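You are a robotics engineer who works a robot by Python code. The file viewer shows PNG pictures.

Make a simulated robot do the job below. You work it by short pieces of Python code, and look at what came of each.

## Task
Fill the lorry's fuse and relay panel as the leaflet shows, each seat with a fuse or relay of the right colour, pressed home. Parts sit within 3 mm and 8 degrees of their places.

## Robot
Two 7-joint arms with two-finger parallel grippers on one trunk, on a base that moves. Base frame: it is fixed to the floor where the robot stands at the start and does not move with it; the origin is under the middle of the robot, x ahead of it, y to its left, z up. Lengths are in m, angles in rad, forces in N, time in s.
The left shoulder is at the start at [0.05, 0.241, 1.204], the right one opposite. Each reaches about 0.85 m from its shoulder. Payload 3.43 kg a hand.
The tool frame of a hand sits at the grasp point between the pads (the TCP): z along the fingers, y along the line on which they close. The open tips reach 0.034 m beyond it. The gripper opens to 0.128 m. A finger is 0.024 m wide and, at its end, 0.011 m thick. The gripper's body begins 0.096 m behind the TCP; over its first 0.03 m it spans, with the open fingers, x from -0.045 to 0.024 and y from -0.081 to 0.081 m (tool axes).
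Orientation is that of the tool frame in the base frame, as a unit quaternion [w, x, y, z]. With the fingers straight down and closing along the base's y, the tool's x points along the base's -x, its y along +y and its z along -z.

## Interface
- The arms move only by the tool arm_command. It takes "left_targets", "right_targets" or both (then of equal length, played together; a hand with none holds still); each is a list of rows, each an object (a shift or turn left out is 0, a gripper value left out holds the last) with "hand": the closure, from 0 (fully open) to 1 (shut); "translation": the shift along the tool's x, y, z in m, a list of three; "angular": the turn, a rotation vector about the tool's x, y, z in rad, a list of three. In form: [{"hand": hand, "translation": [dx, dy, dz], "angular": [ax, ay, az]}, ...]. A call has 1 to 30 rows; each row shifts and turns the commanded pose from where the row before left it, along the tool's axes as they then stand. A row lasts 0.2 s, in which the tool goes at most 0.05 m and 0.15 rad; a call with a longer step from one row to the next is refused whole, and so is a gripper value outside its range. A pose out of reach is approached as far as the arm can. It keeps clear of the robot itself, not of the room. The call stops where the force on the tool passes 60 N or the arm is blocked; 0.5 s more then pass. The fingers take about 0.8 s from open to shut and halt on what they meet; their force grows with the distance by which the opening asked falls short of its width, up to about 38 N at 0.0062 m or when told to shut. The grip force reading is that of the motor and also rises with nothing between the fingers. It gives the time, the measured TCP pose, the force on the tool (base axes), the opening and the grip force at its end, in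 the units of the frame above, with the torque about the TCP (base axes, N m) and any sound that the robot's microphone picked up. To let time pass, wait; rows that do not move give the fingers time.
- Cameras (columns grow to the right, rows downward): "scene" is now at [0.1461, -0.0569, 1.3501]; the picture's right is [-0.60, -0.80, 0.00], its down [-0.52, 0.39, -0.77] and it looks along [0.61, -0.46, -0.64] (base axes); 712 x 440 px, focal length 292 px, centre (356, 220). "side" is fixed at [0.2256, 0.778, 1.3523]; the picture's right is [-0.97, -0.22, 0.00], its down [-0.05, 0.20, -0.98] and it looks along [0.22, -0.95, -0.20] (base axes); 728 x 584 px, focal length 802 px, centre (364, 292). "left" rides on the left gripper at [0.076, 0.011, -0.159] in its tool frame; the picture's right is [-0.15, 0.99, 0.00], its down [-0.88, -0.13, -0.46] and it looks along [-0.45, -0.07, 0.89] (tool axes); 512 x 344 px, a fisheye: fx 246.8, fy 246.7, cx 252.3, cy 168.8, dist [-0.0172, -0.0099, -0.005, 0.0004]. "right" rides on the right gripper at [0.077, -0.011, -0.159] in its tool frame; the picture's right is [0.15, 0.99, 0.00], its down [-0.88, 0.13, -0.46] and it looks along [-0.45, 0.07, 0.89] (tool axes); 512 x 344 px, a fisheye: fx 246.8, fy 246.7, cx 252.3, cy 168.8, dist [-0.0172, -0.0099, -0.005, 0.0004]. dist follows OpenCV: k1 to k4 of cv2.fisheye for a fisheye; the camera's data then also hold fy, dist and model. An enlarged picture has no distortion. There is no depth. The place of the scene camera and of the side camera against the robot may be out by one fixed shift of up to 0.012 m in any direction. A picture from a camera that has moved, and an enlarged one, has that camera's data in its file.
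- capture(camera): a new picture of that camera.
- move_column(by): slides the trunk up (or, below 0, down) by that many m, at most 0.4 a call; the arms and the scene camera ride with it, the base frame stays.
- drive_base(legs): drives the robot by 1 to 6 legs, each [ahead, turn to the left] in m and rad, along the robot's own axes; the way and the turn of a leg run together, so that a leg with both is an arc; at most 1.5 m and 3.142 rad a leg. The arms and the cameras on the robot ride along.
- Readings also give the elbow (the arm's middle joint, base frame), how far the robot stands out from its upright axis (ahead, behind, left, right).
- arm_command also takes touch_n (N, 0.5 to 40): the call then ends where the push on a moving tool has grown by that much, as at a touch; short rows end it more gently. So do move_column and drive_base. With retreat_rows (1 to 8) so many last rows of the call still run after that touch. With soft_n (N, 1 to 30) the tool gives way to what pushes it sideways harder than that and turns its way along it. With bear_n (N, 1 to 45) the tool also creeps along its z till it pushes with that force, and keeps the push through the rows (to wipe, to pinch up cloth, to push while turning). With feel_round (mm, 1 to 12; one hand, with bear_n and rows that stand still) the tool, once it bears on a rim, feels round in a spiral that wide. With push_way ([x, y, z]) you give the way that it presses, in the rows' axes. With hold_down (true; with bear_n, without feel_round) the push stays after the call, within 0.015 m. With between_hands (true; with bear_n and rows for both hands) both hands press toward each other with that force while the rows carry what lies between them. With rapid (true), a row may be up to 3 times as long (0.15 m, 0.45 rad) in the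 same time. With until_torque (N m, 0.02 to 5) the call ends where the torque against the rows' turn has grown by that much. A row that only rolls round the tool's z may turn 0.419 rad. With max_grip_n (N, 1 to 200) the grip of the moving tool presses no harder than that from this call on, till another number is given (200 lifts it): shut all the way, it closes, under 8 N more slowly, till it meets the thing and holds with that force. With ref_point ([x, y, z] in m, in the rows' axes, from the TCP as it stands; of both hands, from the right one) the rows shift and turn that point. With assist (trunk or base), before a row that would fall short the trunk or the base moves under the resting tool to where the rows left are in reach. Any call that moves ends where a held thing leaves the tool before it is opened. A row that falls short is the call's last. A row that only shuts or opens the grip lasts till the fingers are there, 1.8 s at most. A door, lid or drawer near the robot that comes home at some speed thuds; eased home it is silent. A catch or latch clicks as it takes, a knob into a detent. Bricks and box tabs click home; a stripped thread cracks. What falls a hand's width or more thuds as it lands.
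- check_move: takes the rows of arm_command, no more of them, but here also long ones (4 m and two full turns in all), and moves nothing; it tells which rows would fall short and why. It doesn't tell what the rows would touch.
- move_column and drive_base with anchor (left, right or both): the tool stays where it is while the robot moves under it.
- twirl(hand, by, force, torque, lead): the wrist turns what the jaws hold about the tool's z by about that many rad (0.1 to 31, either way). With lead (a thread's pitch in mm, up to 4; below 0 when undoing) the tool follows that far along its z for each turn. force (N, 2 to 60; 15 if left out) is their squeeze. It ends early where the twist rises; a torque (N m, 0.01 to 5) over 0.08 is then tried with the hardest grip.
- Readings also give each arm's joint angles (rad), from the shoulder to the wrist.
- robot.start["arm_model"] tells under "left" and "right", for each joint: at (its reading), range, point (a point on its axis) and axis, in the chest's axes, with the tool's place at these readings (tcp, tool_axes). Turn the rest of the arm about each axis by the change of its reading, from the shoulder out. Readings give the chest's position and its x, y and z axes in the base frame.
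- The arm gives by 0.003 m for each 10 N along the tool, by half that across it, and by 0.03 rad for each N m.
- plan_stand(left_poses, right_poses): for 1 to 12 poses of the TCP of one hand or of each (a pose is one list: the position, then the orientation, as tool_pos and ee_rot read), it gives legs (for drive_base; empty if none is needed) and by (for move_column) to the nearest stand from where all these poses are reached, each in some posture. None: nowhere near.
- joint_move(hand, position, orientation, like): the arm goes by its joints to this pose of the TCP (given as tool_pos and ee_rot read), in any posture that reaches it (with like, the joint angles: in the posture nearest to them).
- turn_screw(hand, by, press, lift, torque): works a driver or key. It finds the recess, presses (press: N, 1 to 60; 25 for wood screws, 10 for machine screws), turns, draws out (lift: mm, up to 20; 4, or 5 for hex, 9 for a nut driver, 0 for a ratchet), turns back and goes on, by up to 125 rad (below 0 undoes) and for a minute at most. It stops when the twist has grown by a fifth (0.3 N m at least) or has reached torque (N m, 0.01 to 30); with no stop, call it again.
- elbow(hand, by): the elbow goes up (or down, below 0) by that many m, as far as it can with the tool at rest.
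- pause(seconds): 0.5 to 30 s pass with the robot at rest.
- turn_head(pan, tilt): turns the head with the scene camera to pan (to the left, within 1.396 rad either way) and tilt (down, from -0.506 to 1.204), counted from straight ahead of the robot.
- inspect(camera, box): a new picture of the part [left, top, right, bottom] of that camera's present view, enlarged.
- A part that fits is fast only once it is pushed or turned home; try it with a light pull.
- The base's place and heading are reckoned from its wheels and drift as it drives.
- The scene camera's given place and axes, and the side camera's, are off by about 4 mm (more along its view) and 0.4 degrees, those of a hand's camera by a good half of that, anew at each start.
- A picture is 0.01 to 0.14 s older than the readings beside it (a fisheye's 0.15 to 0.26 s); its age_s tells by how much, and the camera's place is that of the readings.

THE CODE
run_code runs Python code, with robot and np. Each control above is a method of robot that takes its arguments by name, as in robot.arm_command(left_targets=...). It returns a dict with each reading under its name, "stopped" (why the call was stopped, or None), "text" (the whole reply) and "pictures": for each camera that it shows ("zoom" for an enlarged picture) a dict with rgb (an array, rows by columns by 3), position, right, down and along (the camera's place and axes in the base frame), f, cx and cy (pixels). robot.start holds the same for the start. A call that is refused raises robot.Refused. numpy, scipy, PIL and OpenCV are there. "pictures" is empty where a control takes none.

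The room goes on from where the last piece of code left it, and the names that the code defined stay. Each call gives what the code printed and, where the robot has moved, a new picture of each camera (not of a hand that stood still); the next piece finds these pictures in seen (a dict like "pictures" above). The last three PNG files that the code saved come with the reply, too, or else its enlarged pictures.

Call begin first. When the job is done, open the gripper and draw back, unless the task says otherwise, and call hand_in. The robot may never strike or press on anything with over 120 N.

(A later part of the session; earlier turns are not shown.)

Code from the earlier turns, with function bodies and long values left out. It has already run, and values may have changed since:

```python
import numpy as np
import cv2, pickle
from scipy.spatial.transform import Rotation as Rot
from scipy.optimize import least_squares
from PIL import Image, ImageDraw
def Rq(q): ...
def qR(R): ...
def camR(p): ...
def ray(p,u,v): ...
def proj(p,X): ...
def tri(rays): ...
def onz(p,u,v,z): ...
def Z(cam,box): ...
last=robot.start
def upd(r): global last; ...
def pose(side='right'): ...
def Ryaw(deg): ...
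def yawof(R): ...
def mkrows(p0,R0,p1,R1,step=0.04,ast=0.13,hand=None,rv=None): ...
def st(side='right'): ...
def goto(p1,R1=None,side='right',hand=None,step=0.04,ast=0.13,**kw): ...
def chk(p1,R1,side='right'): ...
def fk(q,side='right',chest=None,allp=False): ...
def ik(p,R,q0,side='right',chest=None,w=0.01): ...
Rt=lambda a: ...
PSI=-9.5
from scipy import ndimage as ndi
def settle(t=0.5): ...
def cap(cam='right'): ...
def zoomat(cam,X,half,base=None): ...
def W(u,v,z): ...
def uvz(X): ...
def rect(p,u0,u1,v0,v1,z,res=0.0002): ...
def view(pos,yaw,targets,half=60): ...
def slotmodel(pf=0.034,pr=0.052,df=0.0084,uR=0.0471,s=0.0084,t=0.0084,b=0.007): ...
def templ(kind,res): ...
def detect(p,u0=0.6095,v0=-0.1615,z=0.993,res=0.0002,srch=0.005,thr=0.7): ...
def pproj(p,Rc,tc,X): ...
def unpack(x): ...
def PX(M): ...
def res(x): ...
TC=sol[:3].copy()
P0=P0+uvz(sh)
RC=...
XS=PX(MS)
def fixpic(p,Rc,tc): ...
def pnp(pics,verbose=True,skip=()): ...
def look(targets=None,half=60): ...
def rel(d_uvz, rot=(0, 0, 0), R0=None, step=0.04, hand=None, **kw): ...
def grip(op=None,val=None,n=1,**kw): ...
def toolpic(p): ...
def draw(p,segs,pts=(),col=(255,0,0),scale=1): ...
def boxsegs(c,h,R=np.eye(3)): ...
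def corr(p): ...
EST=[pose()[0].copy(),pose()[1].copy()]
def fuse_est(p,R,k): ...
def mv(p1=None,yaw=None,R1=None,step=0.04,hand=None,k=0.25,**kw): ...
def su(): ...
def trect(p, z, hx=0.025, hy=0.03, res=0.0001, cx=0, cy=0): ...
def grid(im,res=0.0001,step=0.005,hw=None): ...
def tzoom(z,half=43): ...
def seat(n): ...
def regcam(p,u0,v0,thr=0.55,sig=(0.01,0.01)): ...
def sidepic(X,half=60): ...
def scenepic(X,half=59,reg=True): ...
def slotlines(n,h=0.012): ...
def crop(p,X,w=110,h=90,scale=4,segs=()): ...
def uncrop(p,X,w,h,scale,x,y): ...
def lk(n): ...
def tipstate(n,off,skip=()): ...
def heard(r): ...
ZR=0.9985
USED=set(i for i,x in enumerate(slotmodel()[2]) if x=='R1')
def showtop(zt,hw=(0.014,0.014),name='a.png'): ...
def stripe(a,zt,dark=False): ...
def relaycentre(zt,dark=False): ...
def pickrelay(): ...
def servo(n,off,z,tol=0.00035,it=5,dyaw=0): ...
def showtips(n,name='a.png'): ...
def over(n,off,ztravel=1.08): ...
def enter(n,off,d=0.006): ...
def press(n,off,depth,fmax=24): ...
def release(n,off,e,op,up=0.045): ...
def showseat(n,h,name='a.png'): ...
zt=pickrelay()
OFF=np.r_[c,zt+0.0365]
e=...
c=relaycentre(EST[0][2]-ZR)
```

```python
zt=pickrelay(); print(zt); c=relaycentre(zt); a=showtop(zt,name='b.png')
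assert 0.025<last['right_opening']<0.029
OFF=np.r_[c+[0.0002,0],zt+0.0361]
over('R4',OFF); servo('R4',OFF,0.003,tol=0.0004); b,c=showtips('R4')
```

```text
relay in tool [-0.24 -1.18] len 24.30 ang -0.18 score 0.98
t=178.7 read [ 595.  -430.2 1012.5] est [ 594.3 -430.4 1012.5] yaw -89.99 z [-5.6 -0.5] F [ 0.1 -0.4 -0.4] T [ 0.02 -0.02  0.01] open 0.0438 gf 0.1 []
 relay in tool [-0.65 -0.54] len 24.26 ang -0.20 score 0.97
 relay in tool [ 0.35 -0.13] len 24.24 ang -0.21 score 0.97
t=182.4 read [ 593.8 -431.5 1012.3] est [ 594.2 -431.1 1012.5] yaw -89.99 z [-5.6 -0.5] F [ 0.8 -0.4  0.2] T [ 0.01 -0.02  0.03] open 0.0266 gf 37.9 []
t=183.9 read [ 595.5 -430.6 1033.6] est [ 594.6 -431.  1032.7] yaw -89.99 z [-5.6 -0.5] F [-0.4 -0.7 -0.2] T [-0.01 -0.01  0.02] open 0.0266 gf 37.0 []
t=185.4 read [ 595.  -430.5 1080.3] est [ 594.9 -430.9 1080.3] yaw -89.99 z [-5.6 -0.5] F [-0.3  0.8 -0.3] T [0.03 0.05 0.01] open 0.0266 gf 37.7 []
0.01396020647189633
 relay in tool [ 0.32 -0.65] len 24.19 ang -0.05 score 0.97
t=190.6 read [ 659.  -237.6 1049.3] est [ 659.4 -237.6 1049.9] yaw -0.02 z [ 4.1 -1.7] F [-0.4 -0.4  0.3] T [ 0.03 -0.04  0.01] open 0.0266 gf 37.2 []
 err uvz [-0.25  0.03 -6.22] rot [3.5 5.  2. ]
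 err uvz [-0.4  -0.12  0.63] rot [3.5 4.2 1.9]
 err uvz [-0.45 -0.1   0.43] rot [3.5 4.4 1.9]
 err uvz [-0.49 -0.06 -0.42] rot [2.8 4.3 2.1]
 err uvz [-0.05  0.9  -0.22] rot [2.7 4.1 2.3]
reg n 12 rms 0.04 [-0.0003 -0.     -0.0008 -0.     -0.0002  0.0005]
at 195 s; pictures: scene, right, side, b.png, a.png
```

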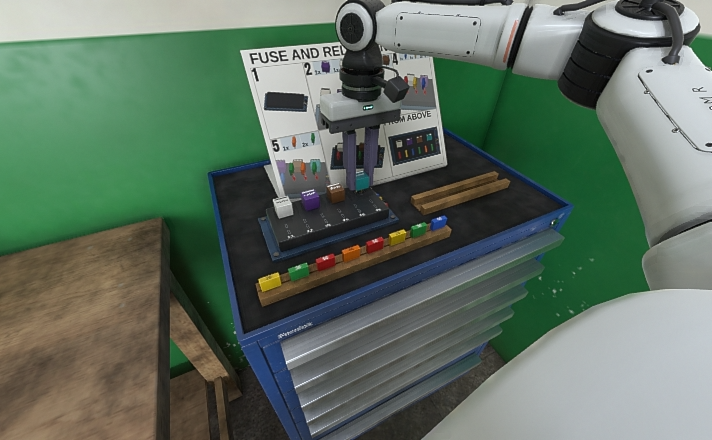

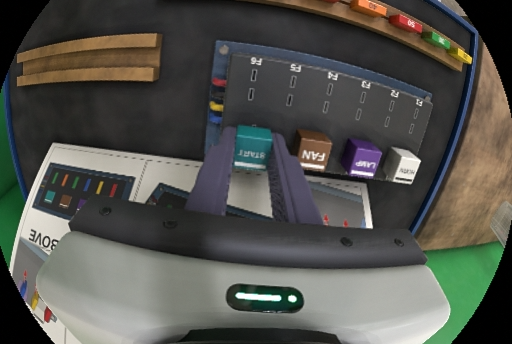

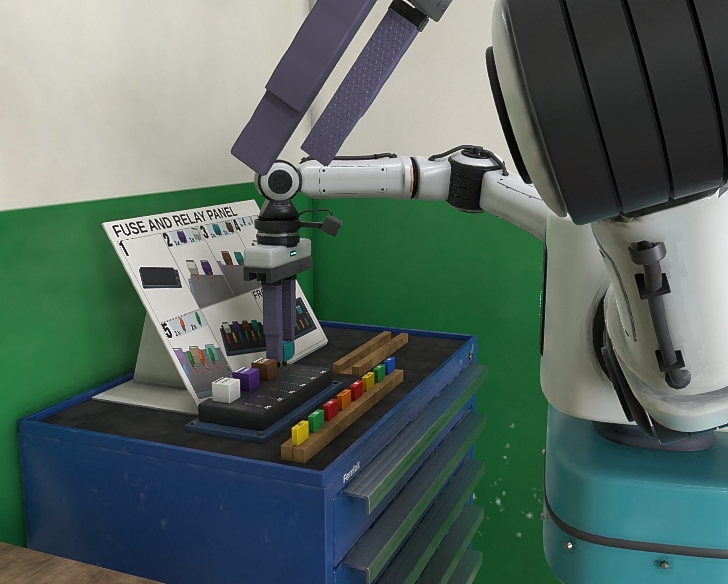

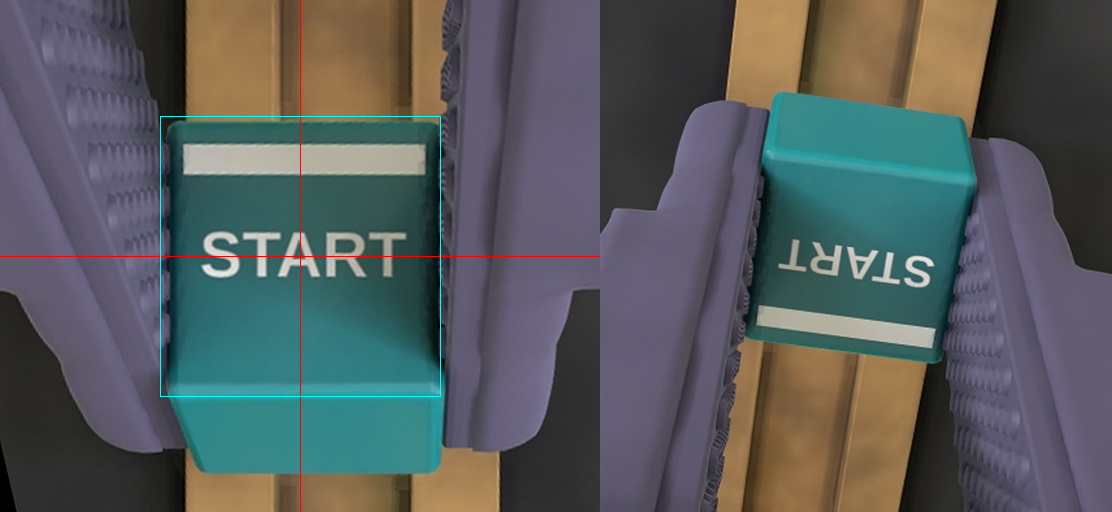

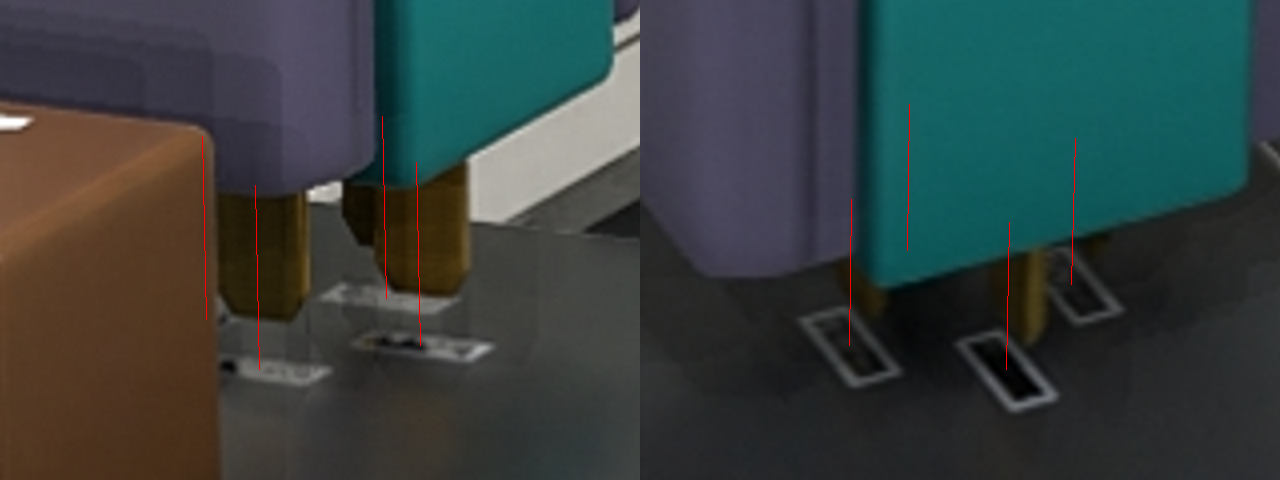

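```python
pt,Rt_=servo('R4',OFF,0.002,tol=0.00045,it=8)
e=enter('R4',OFF,0.0055)
if e[2]<-0.0018:
    snap,e=press('R4',OFF,0.0115)
    if snap and e[2]<-0.0105: release('R4',OFF,e,0.037)
showseat('R4',(0.014,0.014,0.0125))
```

```text
err uvz [-0.05  0.9  -1.22] rot [2.7 4.1 2.3]
 err uvz [ 0.36 -0.51 -0.12] rot [3.2 4.1 1.9]
 err uvz [ 0.37 -0.43 -0.18] rot [3.4 4.3 2.1]
t=198.1 read [ 657.9 -237.8 1039. ] est [ 658.4 -237.2 1037.3] yaw -0.02 z [ 6.3 -3.5] F [ 0.2 -1.6  1.5] T [-0.07 -0.03  0.02] open 0.0266 gf 37.8 []
 tip rel seat [-0.06 -0.21 -2.42] yaw -0.13 z [ 6.2 -6.2]
F [-0.4 -2.   5.4] [] tip rel seat [-0.03 -0.19 -3.95] yaw -0.15 z [ 3.8 -5.8]
F [-0.3 -2.2  8.6] [] tip rel seat [-0.03 -0.2  -5.6 ] yaw -0.15 z [ 6.1 -6.9]
F [-0.1 -2.5 12.3] [] tip rel seat [-0.04 -0.21 -6.26] yaw -0.11 z [ 9.7 -6.9]
F [-0.2 -3.  14.4] [] tip rel seat [-0.04 -0.22 -7.26] yaw -0.10 z [10.1 -6. ]
F [-1.4 -3.9 12. ] ['heard: snap'] tip rel seat [ -0.03  -0.24 -11.27] yaw -0.13 z [ 6.3 -6.2]
F [ 0.2 -3.8 17.4] [] tip rel seat [ -0.03  -0.23 -11.38] yaw -0.15 z [ 6.9 -2.9]
F [-0.7 -4.7 23.2] [] tip rel seat [ -0.02  -0.22 -11.39] yaw -0.15 z [ 7.4 -2.6]
t=208.6 read [ 658.1 -237.6 1028.9] est [ 658.4 -237.2 1028.7] yaw -0.02 z [ 6.3 -3.5] F [ 0.9 -2.9  1.3] T [-0.05 -0.04 -0.01] open 0.0266 gf 37.6 []
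t=211.7 read [ 658.5 -236.7 1074. ] est [ 658.4 -237.1 1073.8] yaw -0.02 z [ 4.3 -3.7] F [1.1 0.9 0.1] T [-0.01  0.01 -0.01] open 0.0367 gf 0.0 []
[]
reg n 8 rms 0.03 [-0.      0.0001  0.0001 -0.0002  0.0001  0.0001]
at 212 s; pictures: scene, right, side, a.png
```

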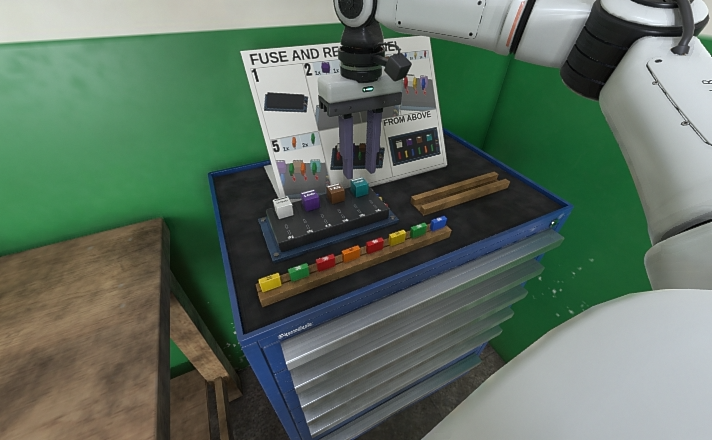

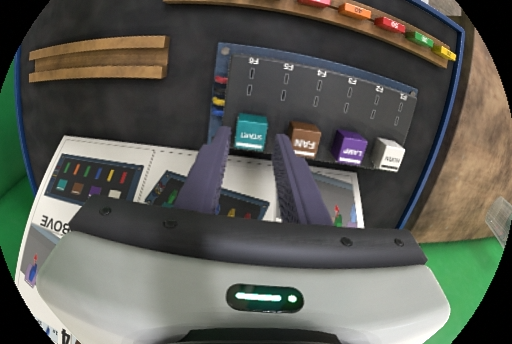

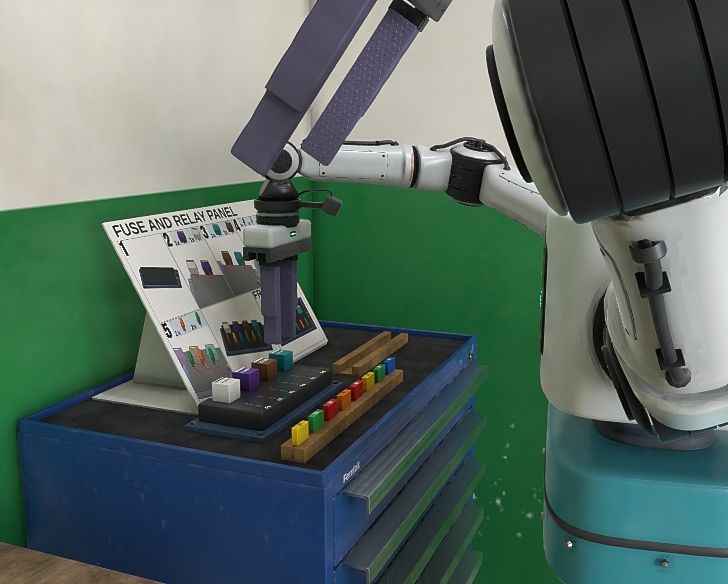

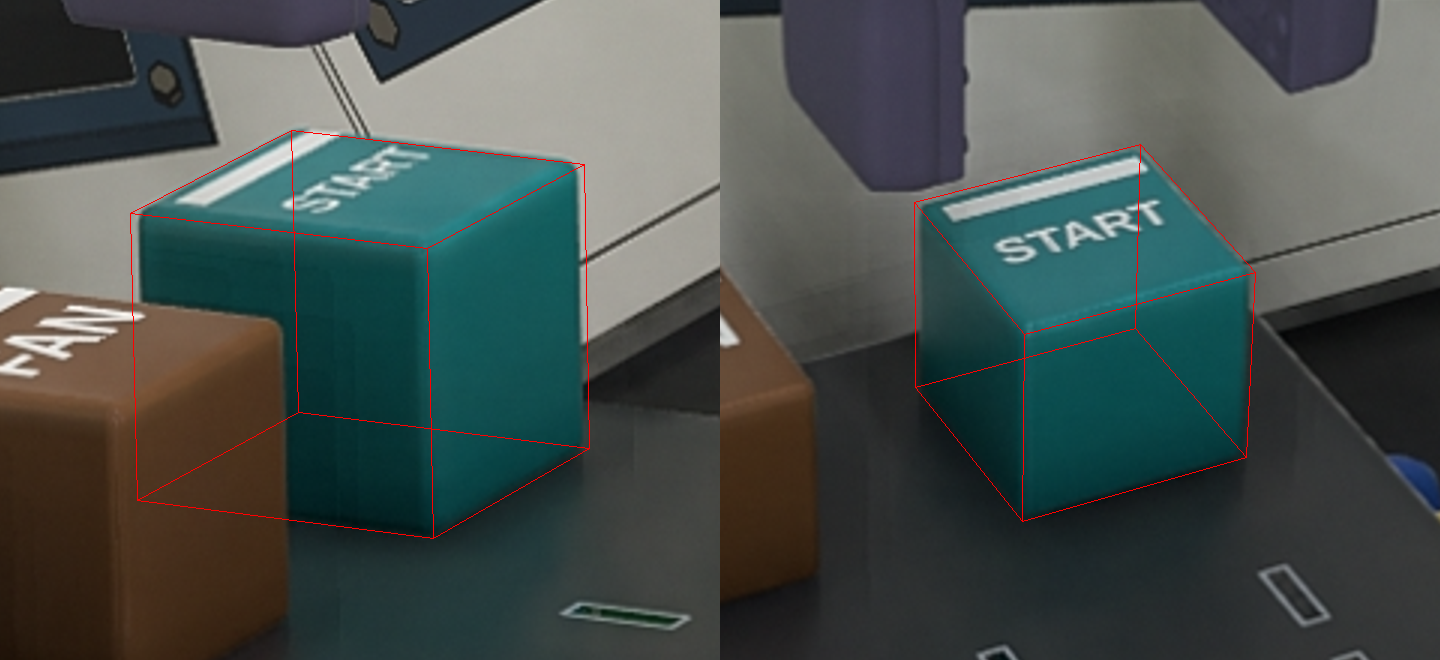

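```python
LM=[]  # landmarks: (X, template, halfsize u, halfsize v)
def patch(p,X,hu,hv,res=0.0002):
    u,v,z=uvz(X); nu=int(round(hu/res)); nv_=int(round(hv/res))
    return rect(p,u-nu*res-res/2,u+nu*res,v-nv_*res-res/2,v+nv_*res,z,res)
def inside(p,X,m=40):
    q=proj(p,X)[0]; return q.min()>m and q[0]<p['rgb'].shape[1]-m and q[1]<p['rgb'].shape[0]-m
mv(W(0.64,-0.16,1.085),yaw=0,hand=0.0); settle(); su()
pics=look([W(0.625,-0.105,0.995),W(0.625,-0.16,0.995),W(0.625,-0.215,0.995)],62)
pt,Rt_,Rc,tc=pnp(pics,True,USED); pics=[fixpic(p,Rc,tc) for p in pics]
Image.fromarray(np.vstack([rect(pics[1],0.58,0.68,-0.28,-0.05,P0[2],0.00025),np.maximum(rect(pics[0],0.63,0.68,-0.28,-0.05,P0[2]+0.025,0.00025),rect(pics[2],0.63,0.68,-0.28,-0.05,P0[2]+0.025,0.00025))])).save('a.png')
PICS_L=pics
```

```text
t=213.2 read [ 639.6 -159.6 1085.8] est [ 639.8 -159.5 1085.2] yaw -0.14 z [ 0.2 -2. ] F [ 0.2 -0.2  0.6] T [-0.03  0.   -0.01] open 0.1278 gf 0.0 []
pnp n=20 rms=0.15 tcp uvz [ 639.99 -159.34 1085.1 ] yaw -0.06 zaxis [-1.5 -1. ] | read [ 639.6 -159.6 1085.8]
at 213 s; pictures: scene, right, side, a.png
```

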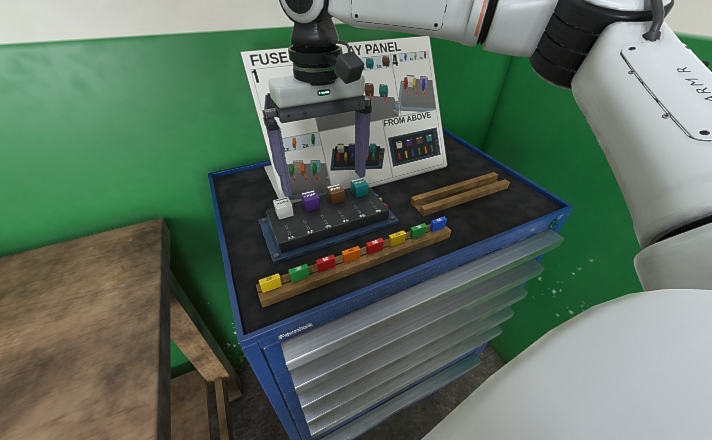

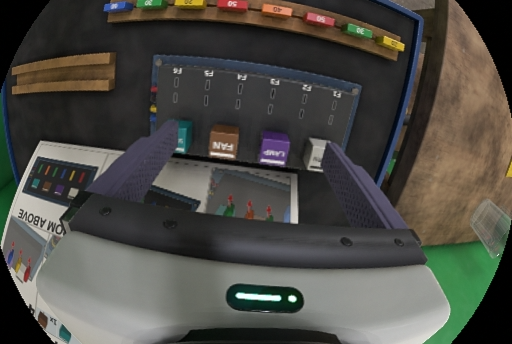

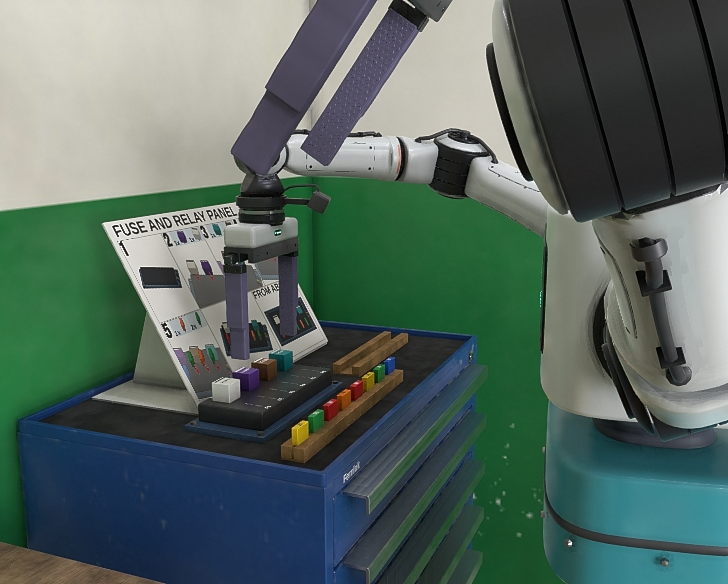

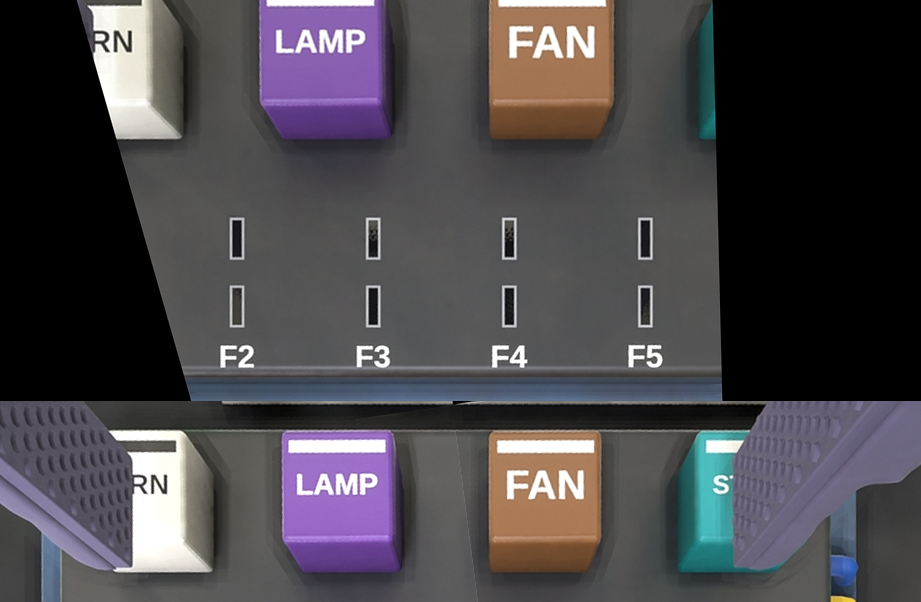

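```python
LM=[]
def addlm(p,X,hu,hv):
    assert inside(p,X,25); LM.append((X,patch(p,X,hu,hv).min(2).astype(np.float32),hu,hv))
for vv,js,fs in ((-0.108,(1,2),(1,2,3)),(-0.212,(3,4),(4,5,6))):
    mv(W(0.64,vv,1.075),yaw=0); settle()
    pics=look([W(0.625,vv,0.995),W(0.625,-0.32-vv,0.995)],66)
    pt,Rt_,Rc,tc=pnp(pics,True,USED); pics=[fixpic(p,Rc,tc) for p in pics]
    for j in js: addlm(pics[0],W(*seat('R%d'%j),P0[2]+0.025),0.005,0.0118)
    for j in fs: addlm(pics[0],W(0.5912,seat('F%d'%j)[1],P0[2]),0.0034,0.006)
def detlm(p,srch=0.004,res=0.0002):
    out=[]
    for X,t,hu,hv in LM:
        if not inside(p,X,25): continue
        g=patch(p,X,hu+srch,hv+srch).min(2).astype(np.float32)
        s=cv2.matchTemplate(g,t,cv2.TM_CCOEFF_NORMED); a,b=np.unravel_index(np.argmax(s),s.shape)
        if s[a,b]<0.85 or min(a,b)<1 or a>=s.shape[0]-1 or b>=s.shape[1]-1: continue
        da=0.5*(s[a-1,b]-s[a+1,b])/(s[a-1,b]-2*s[a,b]+s[a+1,b]);db=0.5*(s[a,b-1]-s[a,b+1])/(s[a,b-1]-2*s[a,b]+s[a,b+1])
        du=-(a+da-(s.shape[0]-1)/2)*res; dv=-(b+db-(s.shape[1]-1)/2)*res
        out.append((X,proj(p,X+W(du,dv,0))[0],np.array([du,dv])))
    return out
def pnp(pics,verbose=True,skip=()):
    obs=[]
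    for p in pics:
        o=detect(p,u0=P0[0],v0=P0[1],z=P0[2])
        o=[(XS[i],x[0],x[2]-P0[:2]) for i,x in o.items() if i not in skip]+detlm(p)
        if not o: continue
        med=np.median([x[2] for x in o],0)
        obs+=[(p,X,px) for X,px,off in o if np.abs(off-med).max()<0.0014]
    R0=camR(pics[0]);t0=np.array(pics[0]['position'])
    def f(x):
        Rc=Rot.from_rotvec(x[3:]).as_matrix()@R0
        return np.r_[np.ravel([pproj(p,Rc,t0+x[:3],X)[0]-px for p,X,px in obs]),x[3:]/0.003*0.1,x[:3]/0.002*0.1]
    s=least_squares(f,np.zeros(6),loss='soft_l1',f_scale=0.3,x_scale=0.001)
    Rc=Rot.from_rotvec(s.x[3:]).as_matrix()@R0;tc=t0+s.x[:3]
    Rt_=Rc@RC.T; pt=tc-Rt_@TC; rms=np.sqrt(np.mean(s.fun[:-6]**2))
    if verbose or len(obs)<6 or rms>0.4: print('pnp n=%d rms=%.2f'%(len(obs),rms),'tcp uvz',(uvz(pt)*1000).round(2),'yaw %.2f'%(yawof(Rt_)-PSI),'zaxis',(uvz(Rt_[:,2])*1000).round(1)[:2],'| read',(uvz(pose()[0])*1000).round(1))
    return pt,Rt_,Rc,tc
pnp(pics,True,USED); pnp(pics,True,range(28)); pnp(PICS_L,True,USED); pnp(PICS_L,True,range(28))
FV=[]
for vv in (-0.28,-0.17,-0.06):
    mv(W(0.56,vv,1.075),yaw=0); settle(); su()
    ps=look([W(0.515,x,0.99) for x in (vv+0.05,vv-0.05)],62)
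    FV.append([corr(p) for p in ps])
ims=[np.maximum(*[rect(p,0.49,0.54,-0.36,0.015,0.998,0.00025) for p in v]) for v in FV]
Image.fromarray(np.vstack(ims)).save('a.png')
```

```text
pnp n=12 rms=0.02 tcp uvz [ 640.38 -107.84 1074.61] yaw 0.38 zaxis [0.6 2.8] | read [ 639.6 -109.9 1073.6]
pnp n=14 rms=0.03 tcp uvz [ 640.56 -211.72 1075.85] yaw -0.09 zaxis [-0.9 -0.3] | read [ 641.1 -211.5 1074.7]
pnp n=23 rms=0.04 tcp uvz [ 640.68 -211.73 1075.81] yaw -0.08 zaxis [-2.4 -0.1] | read [ 641.1 -211.5 1074.7]
pnp n=9 rms=0.04 tcp uvz [ 640.57 -211.78 1075.85] yaw -0.08 zaxis [-0.9  0.5] | read [ 641.1 -211.5 1074.7]
pnp n=34 rms=0.25 tcp uvz [ 640.69 -159.33 1084.85] yaw -0.06 zaxis [-8.9 -1.1] | read [ 641.1 -211.5 1074.7]
pnp n=14 rms=0.21 tcp uvz [ 642.24 -159.09 1083.98] yaw -0.07 zaxis [-25.6  -3.4] | read [ 641.1 -211.5 1074.7]
t=217.6 read [ 560.8 -281.4 1075.5] est [ 560.2 -280.3 1075.1] yaw -0.02 z [-4.  -0.3] F [-0.2  1.2  0.4] T [ 0.04 -0.04  0.  ] open 0.1278 gf 0.0 []
t=219.1 read [ 558.6 -170.6 1074. ] est [ 559.6 -170.1 1074.8] yaw -0.13 z [-4.1  1.7] F [-0.2  0.1 -0.6] T [ 0.02  0.   -0.01] open 0.1278 gf 0.0 []
t=220.6 read [ 560.8  -59.2 1076.4] est [ 559.7  -59.5 1074.9] yaw -0.14 z [-2.2  1.8] F [ 0.7 -0.8  0.5] T [0.02 0.02 0.  ] open 0.1278 gf 0.2 []
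at 221 s; pictures: scene, right, side, a.png
```

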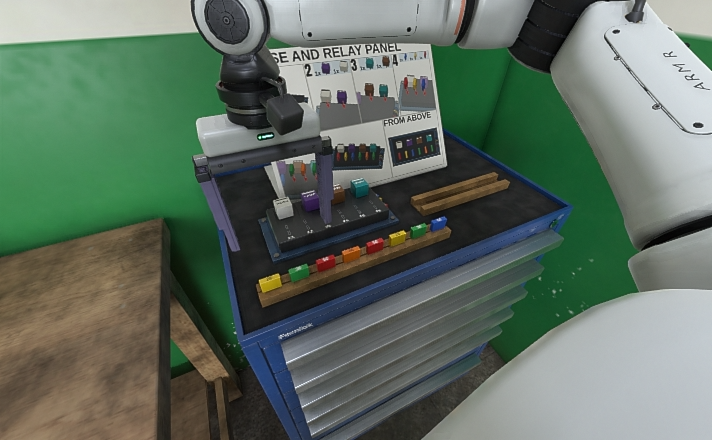

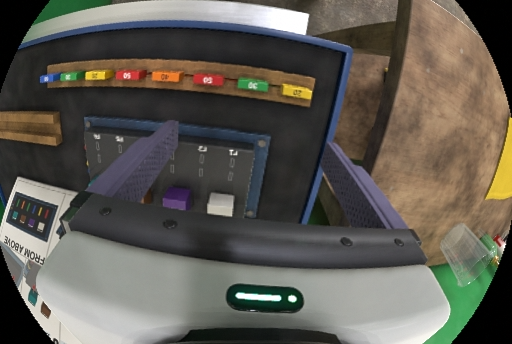

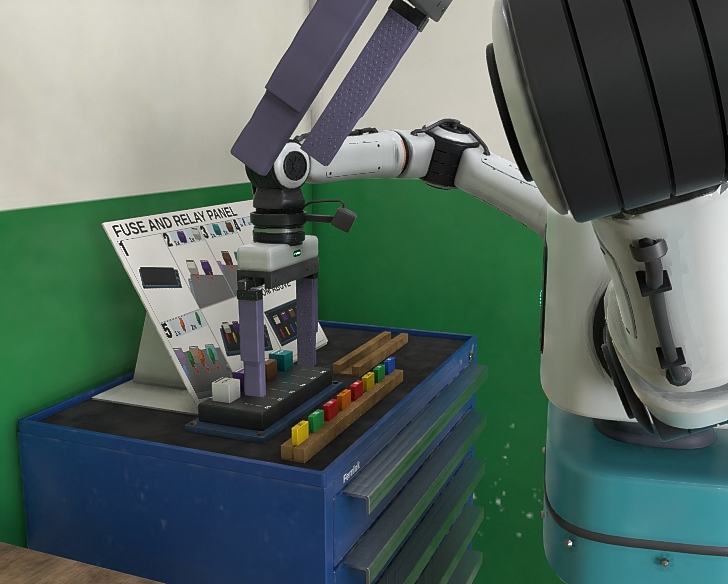

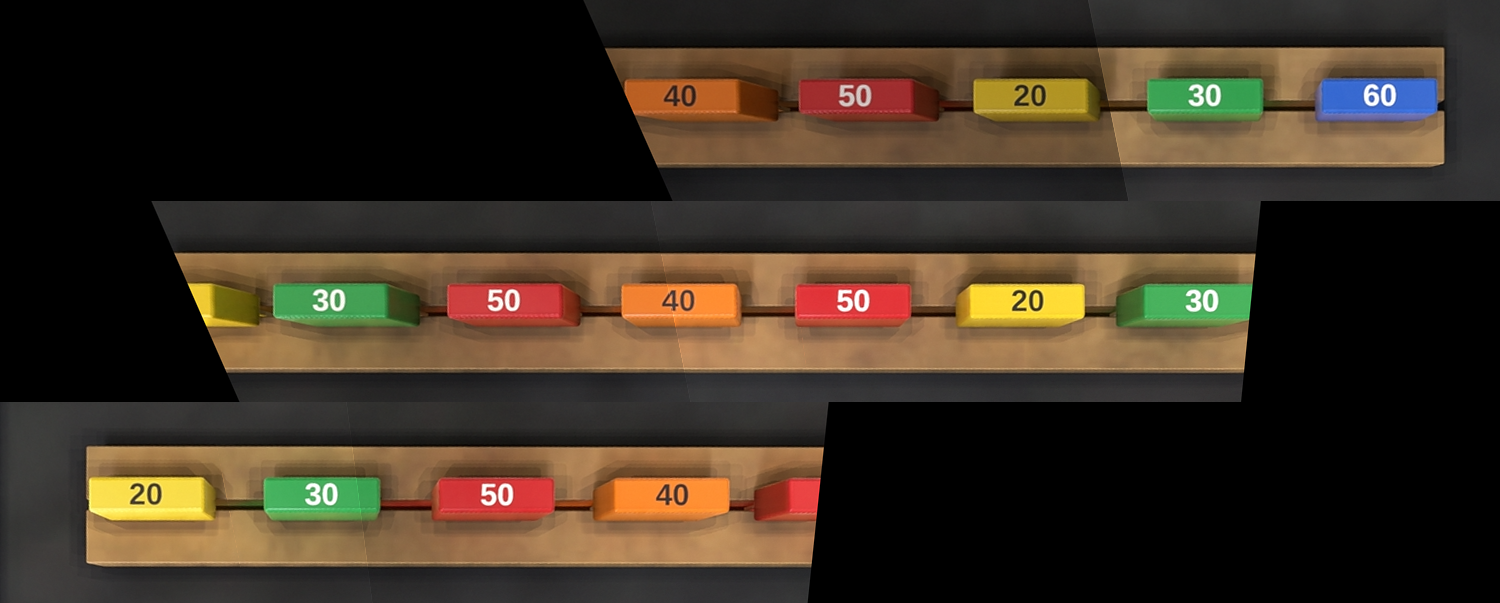

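```python
ZF=0.9965
def fpos(i): return np.array([0.516,-0.0217-0.044*i])
HWF=(0.0146,0.00445)
def tofuse(i):
    mv(W(*fpos(i),1.075),yaw=90,hand=1-0.022/0.128); mv(W(*fpos(i),1.04),yaw=90,step=0.02); settle(); su(); print(last['right_joint angles'])
tofuse(2); a=showtop(EST[0][2]-ZF,HWF)
b=sidepic(W(*fpos(2),0.995)); Image.fromarray(crop(b,W(*fpos(2),0.995),180,160,2,boxsegs(W(*fpos(2),ZF-0.0108),np.array([0.00445,0.0146,0.0108]),Ryaw(PSI)))).save('b.png')
```

```text
t=224.8 read [ 516.7 -109.5 1039.7] est [ 516.2 -109.7 1039.8] yaw 90.09 z [-0.2  2.8] F [ 0.9 -0.   0.3] T [-0.    0.02  0.05] open 0.0219 gf 0.0 []
[1.897, 0.819, -1.73, 1.95, 1.808, -1.566, -0.293]
at 225 s; pictures: scene, right, side, a.png, b.png
```

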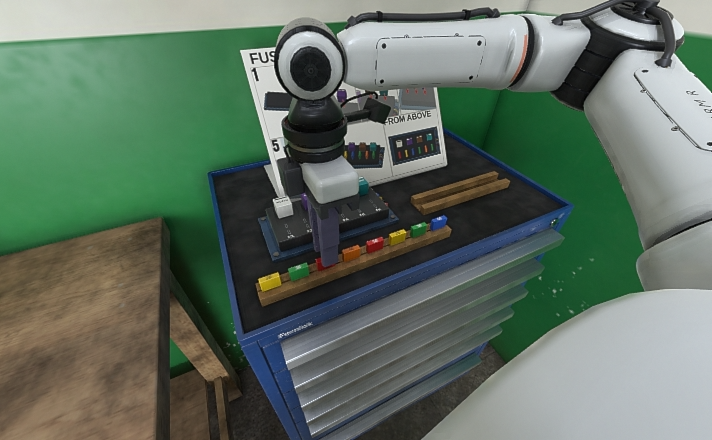

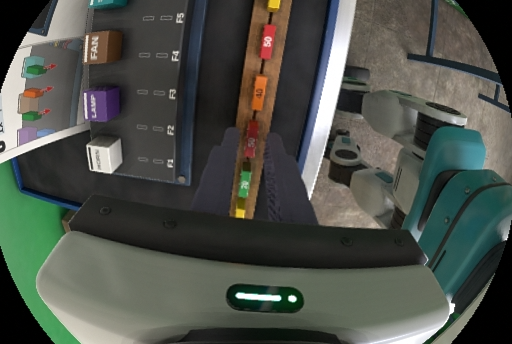

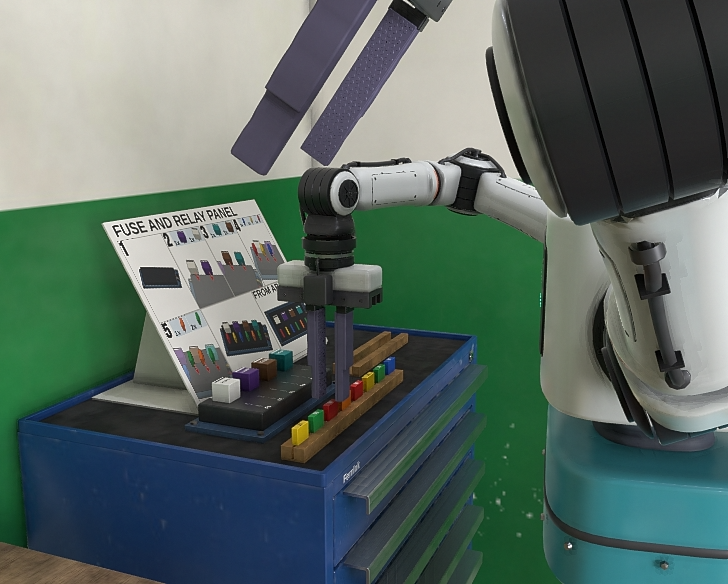

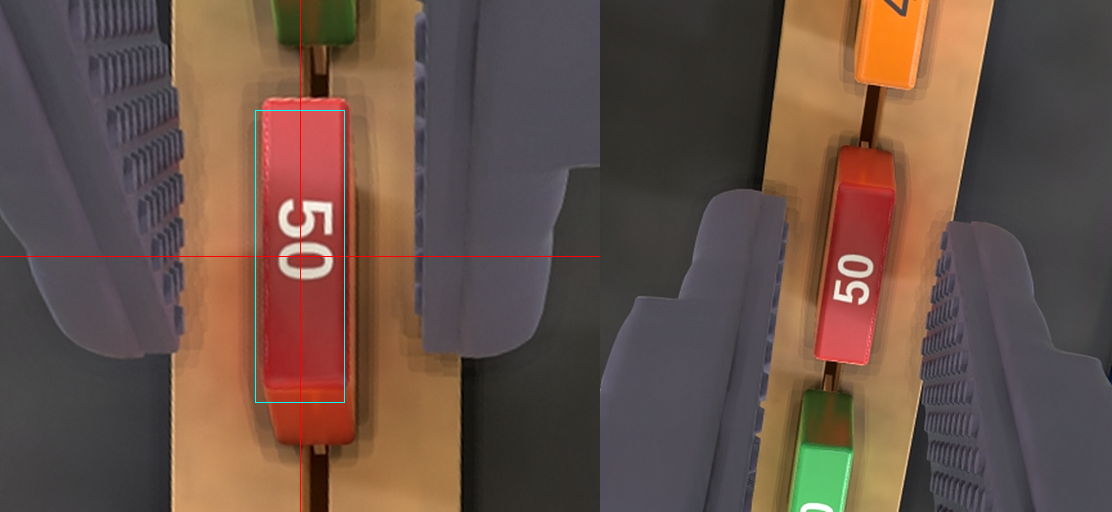

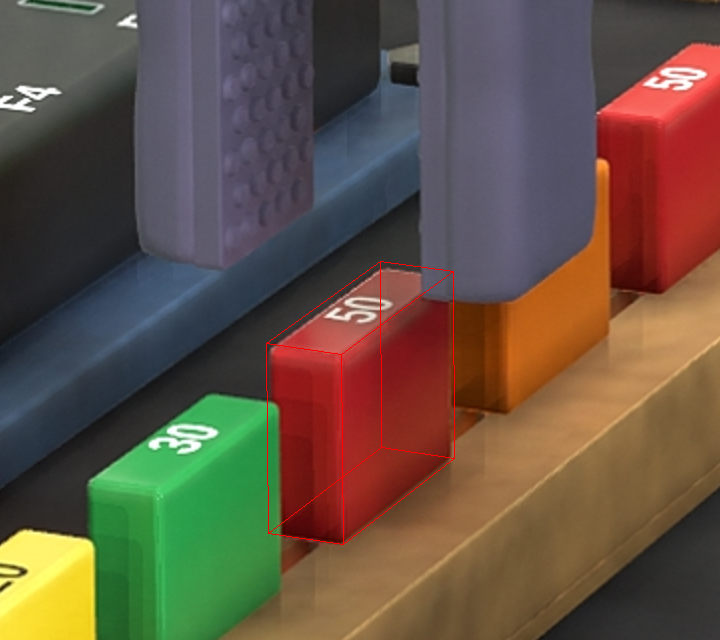

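```python
def fusecentre(zt,y0=None,a=None,srch=0.003):
    if a is None: a=tzoom(zt)
    res=0.0001
    im=trect(a,zt,hx=0.0256); lab=cv2.cvtColor(im,cv2.COLOR_RGB2LAB).astype(np.float32)
    def peak(pr,lo,hi):
        d=np.linalg.norm(np.gradient(ndi.gaussian_filter1d(pr,1.2,axis=0),axis=0),axis=1); return d,lo,hi
    if y0 is None:
        pr=np.r_[lab[130:180],lab[320:360]].mean(0)[:,1:]
        d=np.linalg.norm(np.gradient(ndi.gaussian_filter1d(pr,1.5,axis=0),axis=0),axis=1)
        cs=np.arange(265,345); sc=[d[c-46:c-41].max()+d[c+43:c+50].max() for c in cs]; sc=ndi.uniform_filter1d(sc,5); y0=0.03-cs[np.argmax(sc)]*res
    c=int(round((0.03-y0)/res))
    pr=np.concatenate([lab[:,c-32:c-15].mean(1)],1)
    pr2=lab[:,c-20:c-3].mean(1)
    d=np.linalg.norm(np.gradient(ndi.gaussian_filter1d(pr,1.2,axis=0),axis=0),axis=1)
    d2=np.linalg.norm(np.gradient(ndi.gaussian_filter1d(pr2,1.2,axis=0),axis=0),axis=1)
    D=zt-TC[2]
    # far top edge and near bottom edge (edges rounded by about 1 mm)
    rf=lambda x:(x-0.0143+0.0256)/res
    rn=lambda x:(TC[0]-(TC[0]-(x+0.0143))*D/(D+0.0216)+0.0256)/res
    xs=np.arange(-srch,srch,0.00002); i=np.arange(len(d))
    s1=np.interp(rf(xs),i,d); s2=np.interp(rn(xs),i,d2)
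    k=np.argmax(ndi.maximum_filter1d(s1,25)+ndi.maximum_filter1d(s2,25)); sl=slice(max(k-30,0),k+30)
    x1=xs[sl][np.argmax(s1[sl])];x2=xs[sl][np.argmax(s2[sl])]
    print(' fuse x far %.2f near %.2f y %.2f'%(x1*1000,x2*1000,y0*1000))
    return np.array([(x1+x2)/2,y0])
c=fusecentre(EST[0][2]-ZF,a=a)
p=EST[0]+EST[1]@np.r_[c-[0.0,-0.0004],0]; p[2]=1.014
assert np.abs(c).max()<0.0025
r=mv(p,step=0.01,touch_n=5,k=0.2); settle(); su()
a=showtop(EST[0][2]-ZF,HWF); c=fusecentre(EST[0][2]-ZF,a=a)
b=sidepic(W(*fpos(2),0.995)); Image.fromarray(crop(b,W(*fpos(2),0.995),180,160,2)).save('b.png')
```

```text
fuse x far -1.60 near -1.30 y -0.50
t=226.7 read [ 516.8 -108.3 1014.1] est [ 516.3 -108.2 1013.9] yaw 90.09 z [-0.2  2.8] F [ 0.8 -1.   0.2] T [ 0.01  0.01 -0.02] open 0.0219 gf 0.1 []
 fuse x far -0.10 near -0.16 y -0.80
at 227 s; pictures: scene, right, side, a.png, b.png
```

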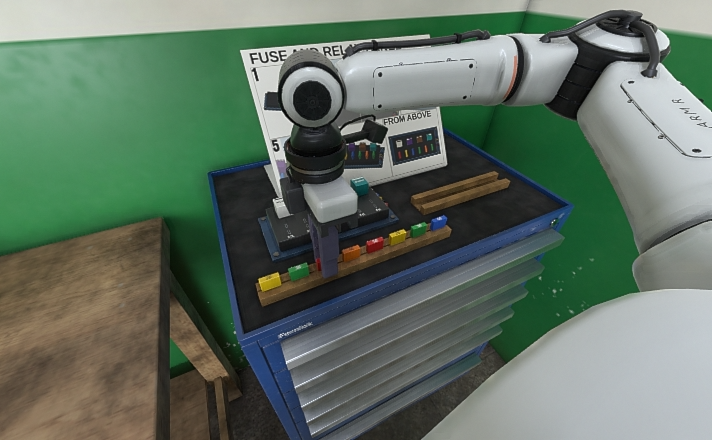

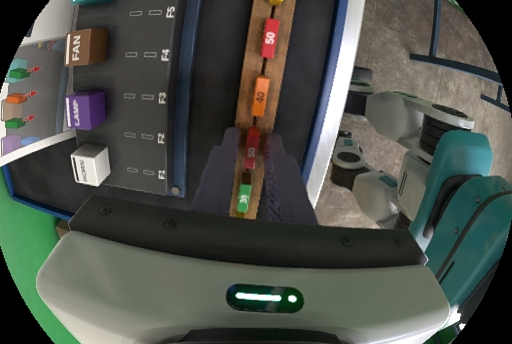

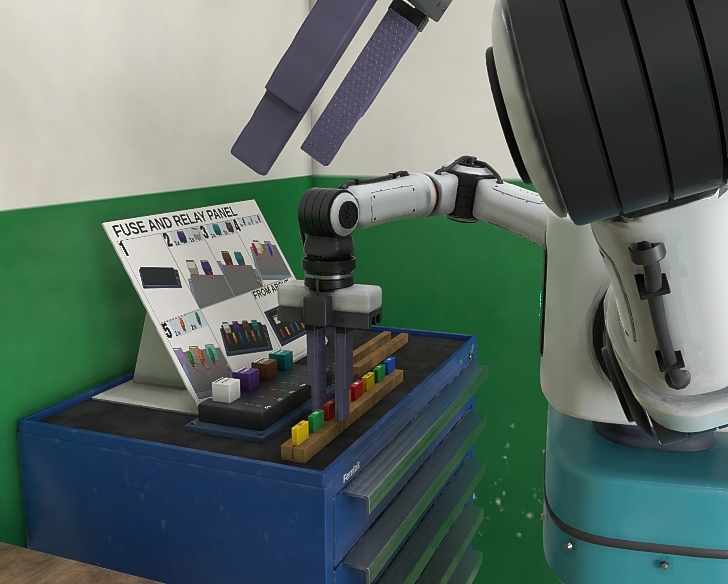

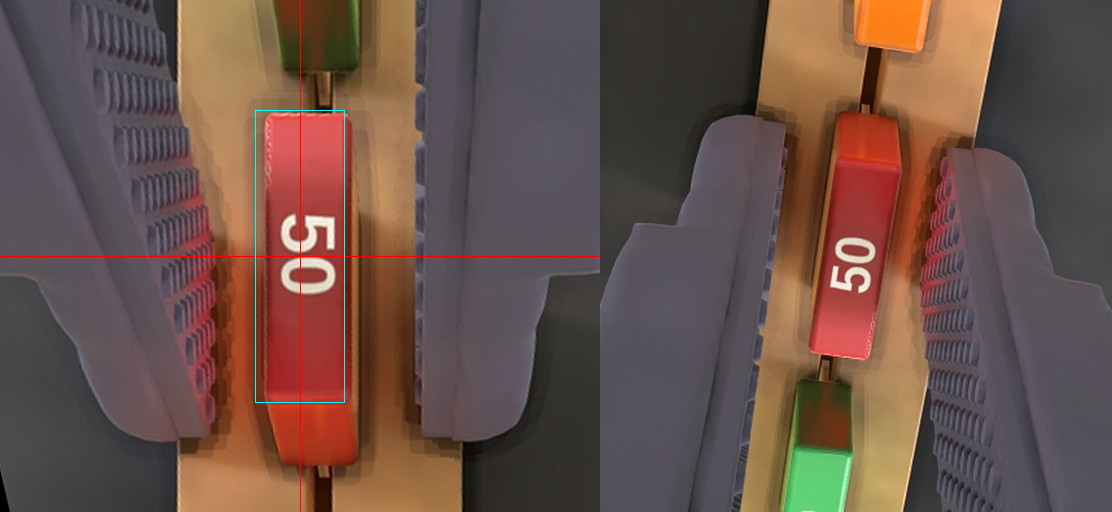

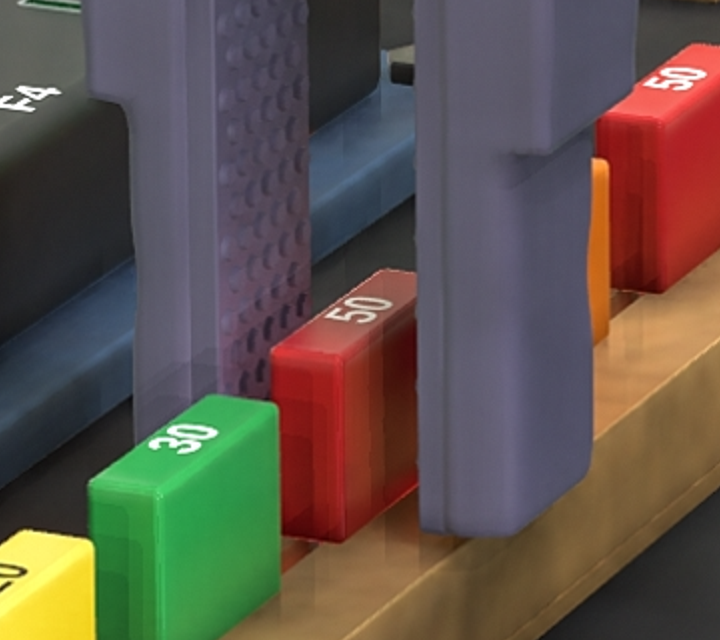

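```python
def griplift():
    zt=EST[0][2]-ZF
    grip(val=1.0,max_grip_n=8); su(); grip(val=1.0,max_grip_n=200); settle(); su()
    r=mv(EST[0]+[0,0,0.02],step=0.004,touch_n=6); su()
    assert not r['stopped']
    mv(np.r_[EST[0][:2],1.082],step=0.02); settle(); su()
    return zt
zt=griplift(); a=showtop(zt,HWF,'b.png'); c=fusecentre(zt,y0=-0.0004,a=a)
assert 0.005<last['right_opening']<0.01
OFF=np.array([c[0],-0.00055,zt+0.0216+0.0127]); print(OFF)
def lk(n):
    v=seat(n)[1]
    vs=[v-0.02,v-0.09] if v>-0.13 else ([v+0.02,v+0.09] if v<-0.19 else [v+0.04,v-0.04])
    return look([W(0.622,x,0.995) for x in vs],62)
over('F1',OFF,1.082); tipstate('F1',OFF,USED); b,c=showtips('F1')
```

```text
t=228.2 read [ 515.4 -107.8 1013.8] est [ 516.3 -108.2 1013.9] yaw 90.09 z [-0.2  2.8] F [0.6 0.5 0.5] T [-0.   -0.03  0.  ] open 0.0079 gf 25.3 []
t=229.0 read [ 515.4 -107.8 1013.8] est [ 516.3 -108.2 1013.9] yaw 90.09 z [-0.2  2.8] F [-0.   0.1  0.4] T [-0.    0.01  0.02] open 0.0079 gf 25.3 []
t=230.7 read [ 516.3 -108.1 1033.1] est [ 516.3 -108.2 1033.7] yaw 90.09 z [-0.2  2.8] F [0.2 0.7 0.6] T [ 0.04 -0.   -0.01] open 0.0079 gf 25.6 []
t=232.2 read [ 515.4 -107.7 1081.7] est [ 516.  -108.1 1082. ] yaw 90.09 z [0. 0.] F [-0.5  0.5 -0.2] T [ 0.04  0.05 -0.01] open 0.0079 gf 25.7 []
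 fuse x far 1.00 near 0.74 y -0.40
[ 0.0009 -0.0006  0.0517]
t=237.4 read [ 611.8  -74.  1052.7] est [ 612.6  -74.5 1052. ] yaw 0.10 z [ 0.2 -2. ] F [-0.2 -0.3  0.6] T [ 0.01 -0.01  0.02] open 0.0079 gf 25.5 []
 tip rel seat [ 0.05 -0.44  9.08] yaw 0.10 z [-7.9 -4.8]
reg n 8 rms 0.04 [ 0.     -0.     -0.0002  0.0001  0.0001 -0.0001]
at 237 s; pictures: scene, right, side, b.png, a.png
```

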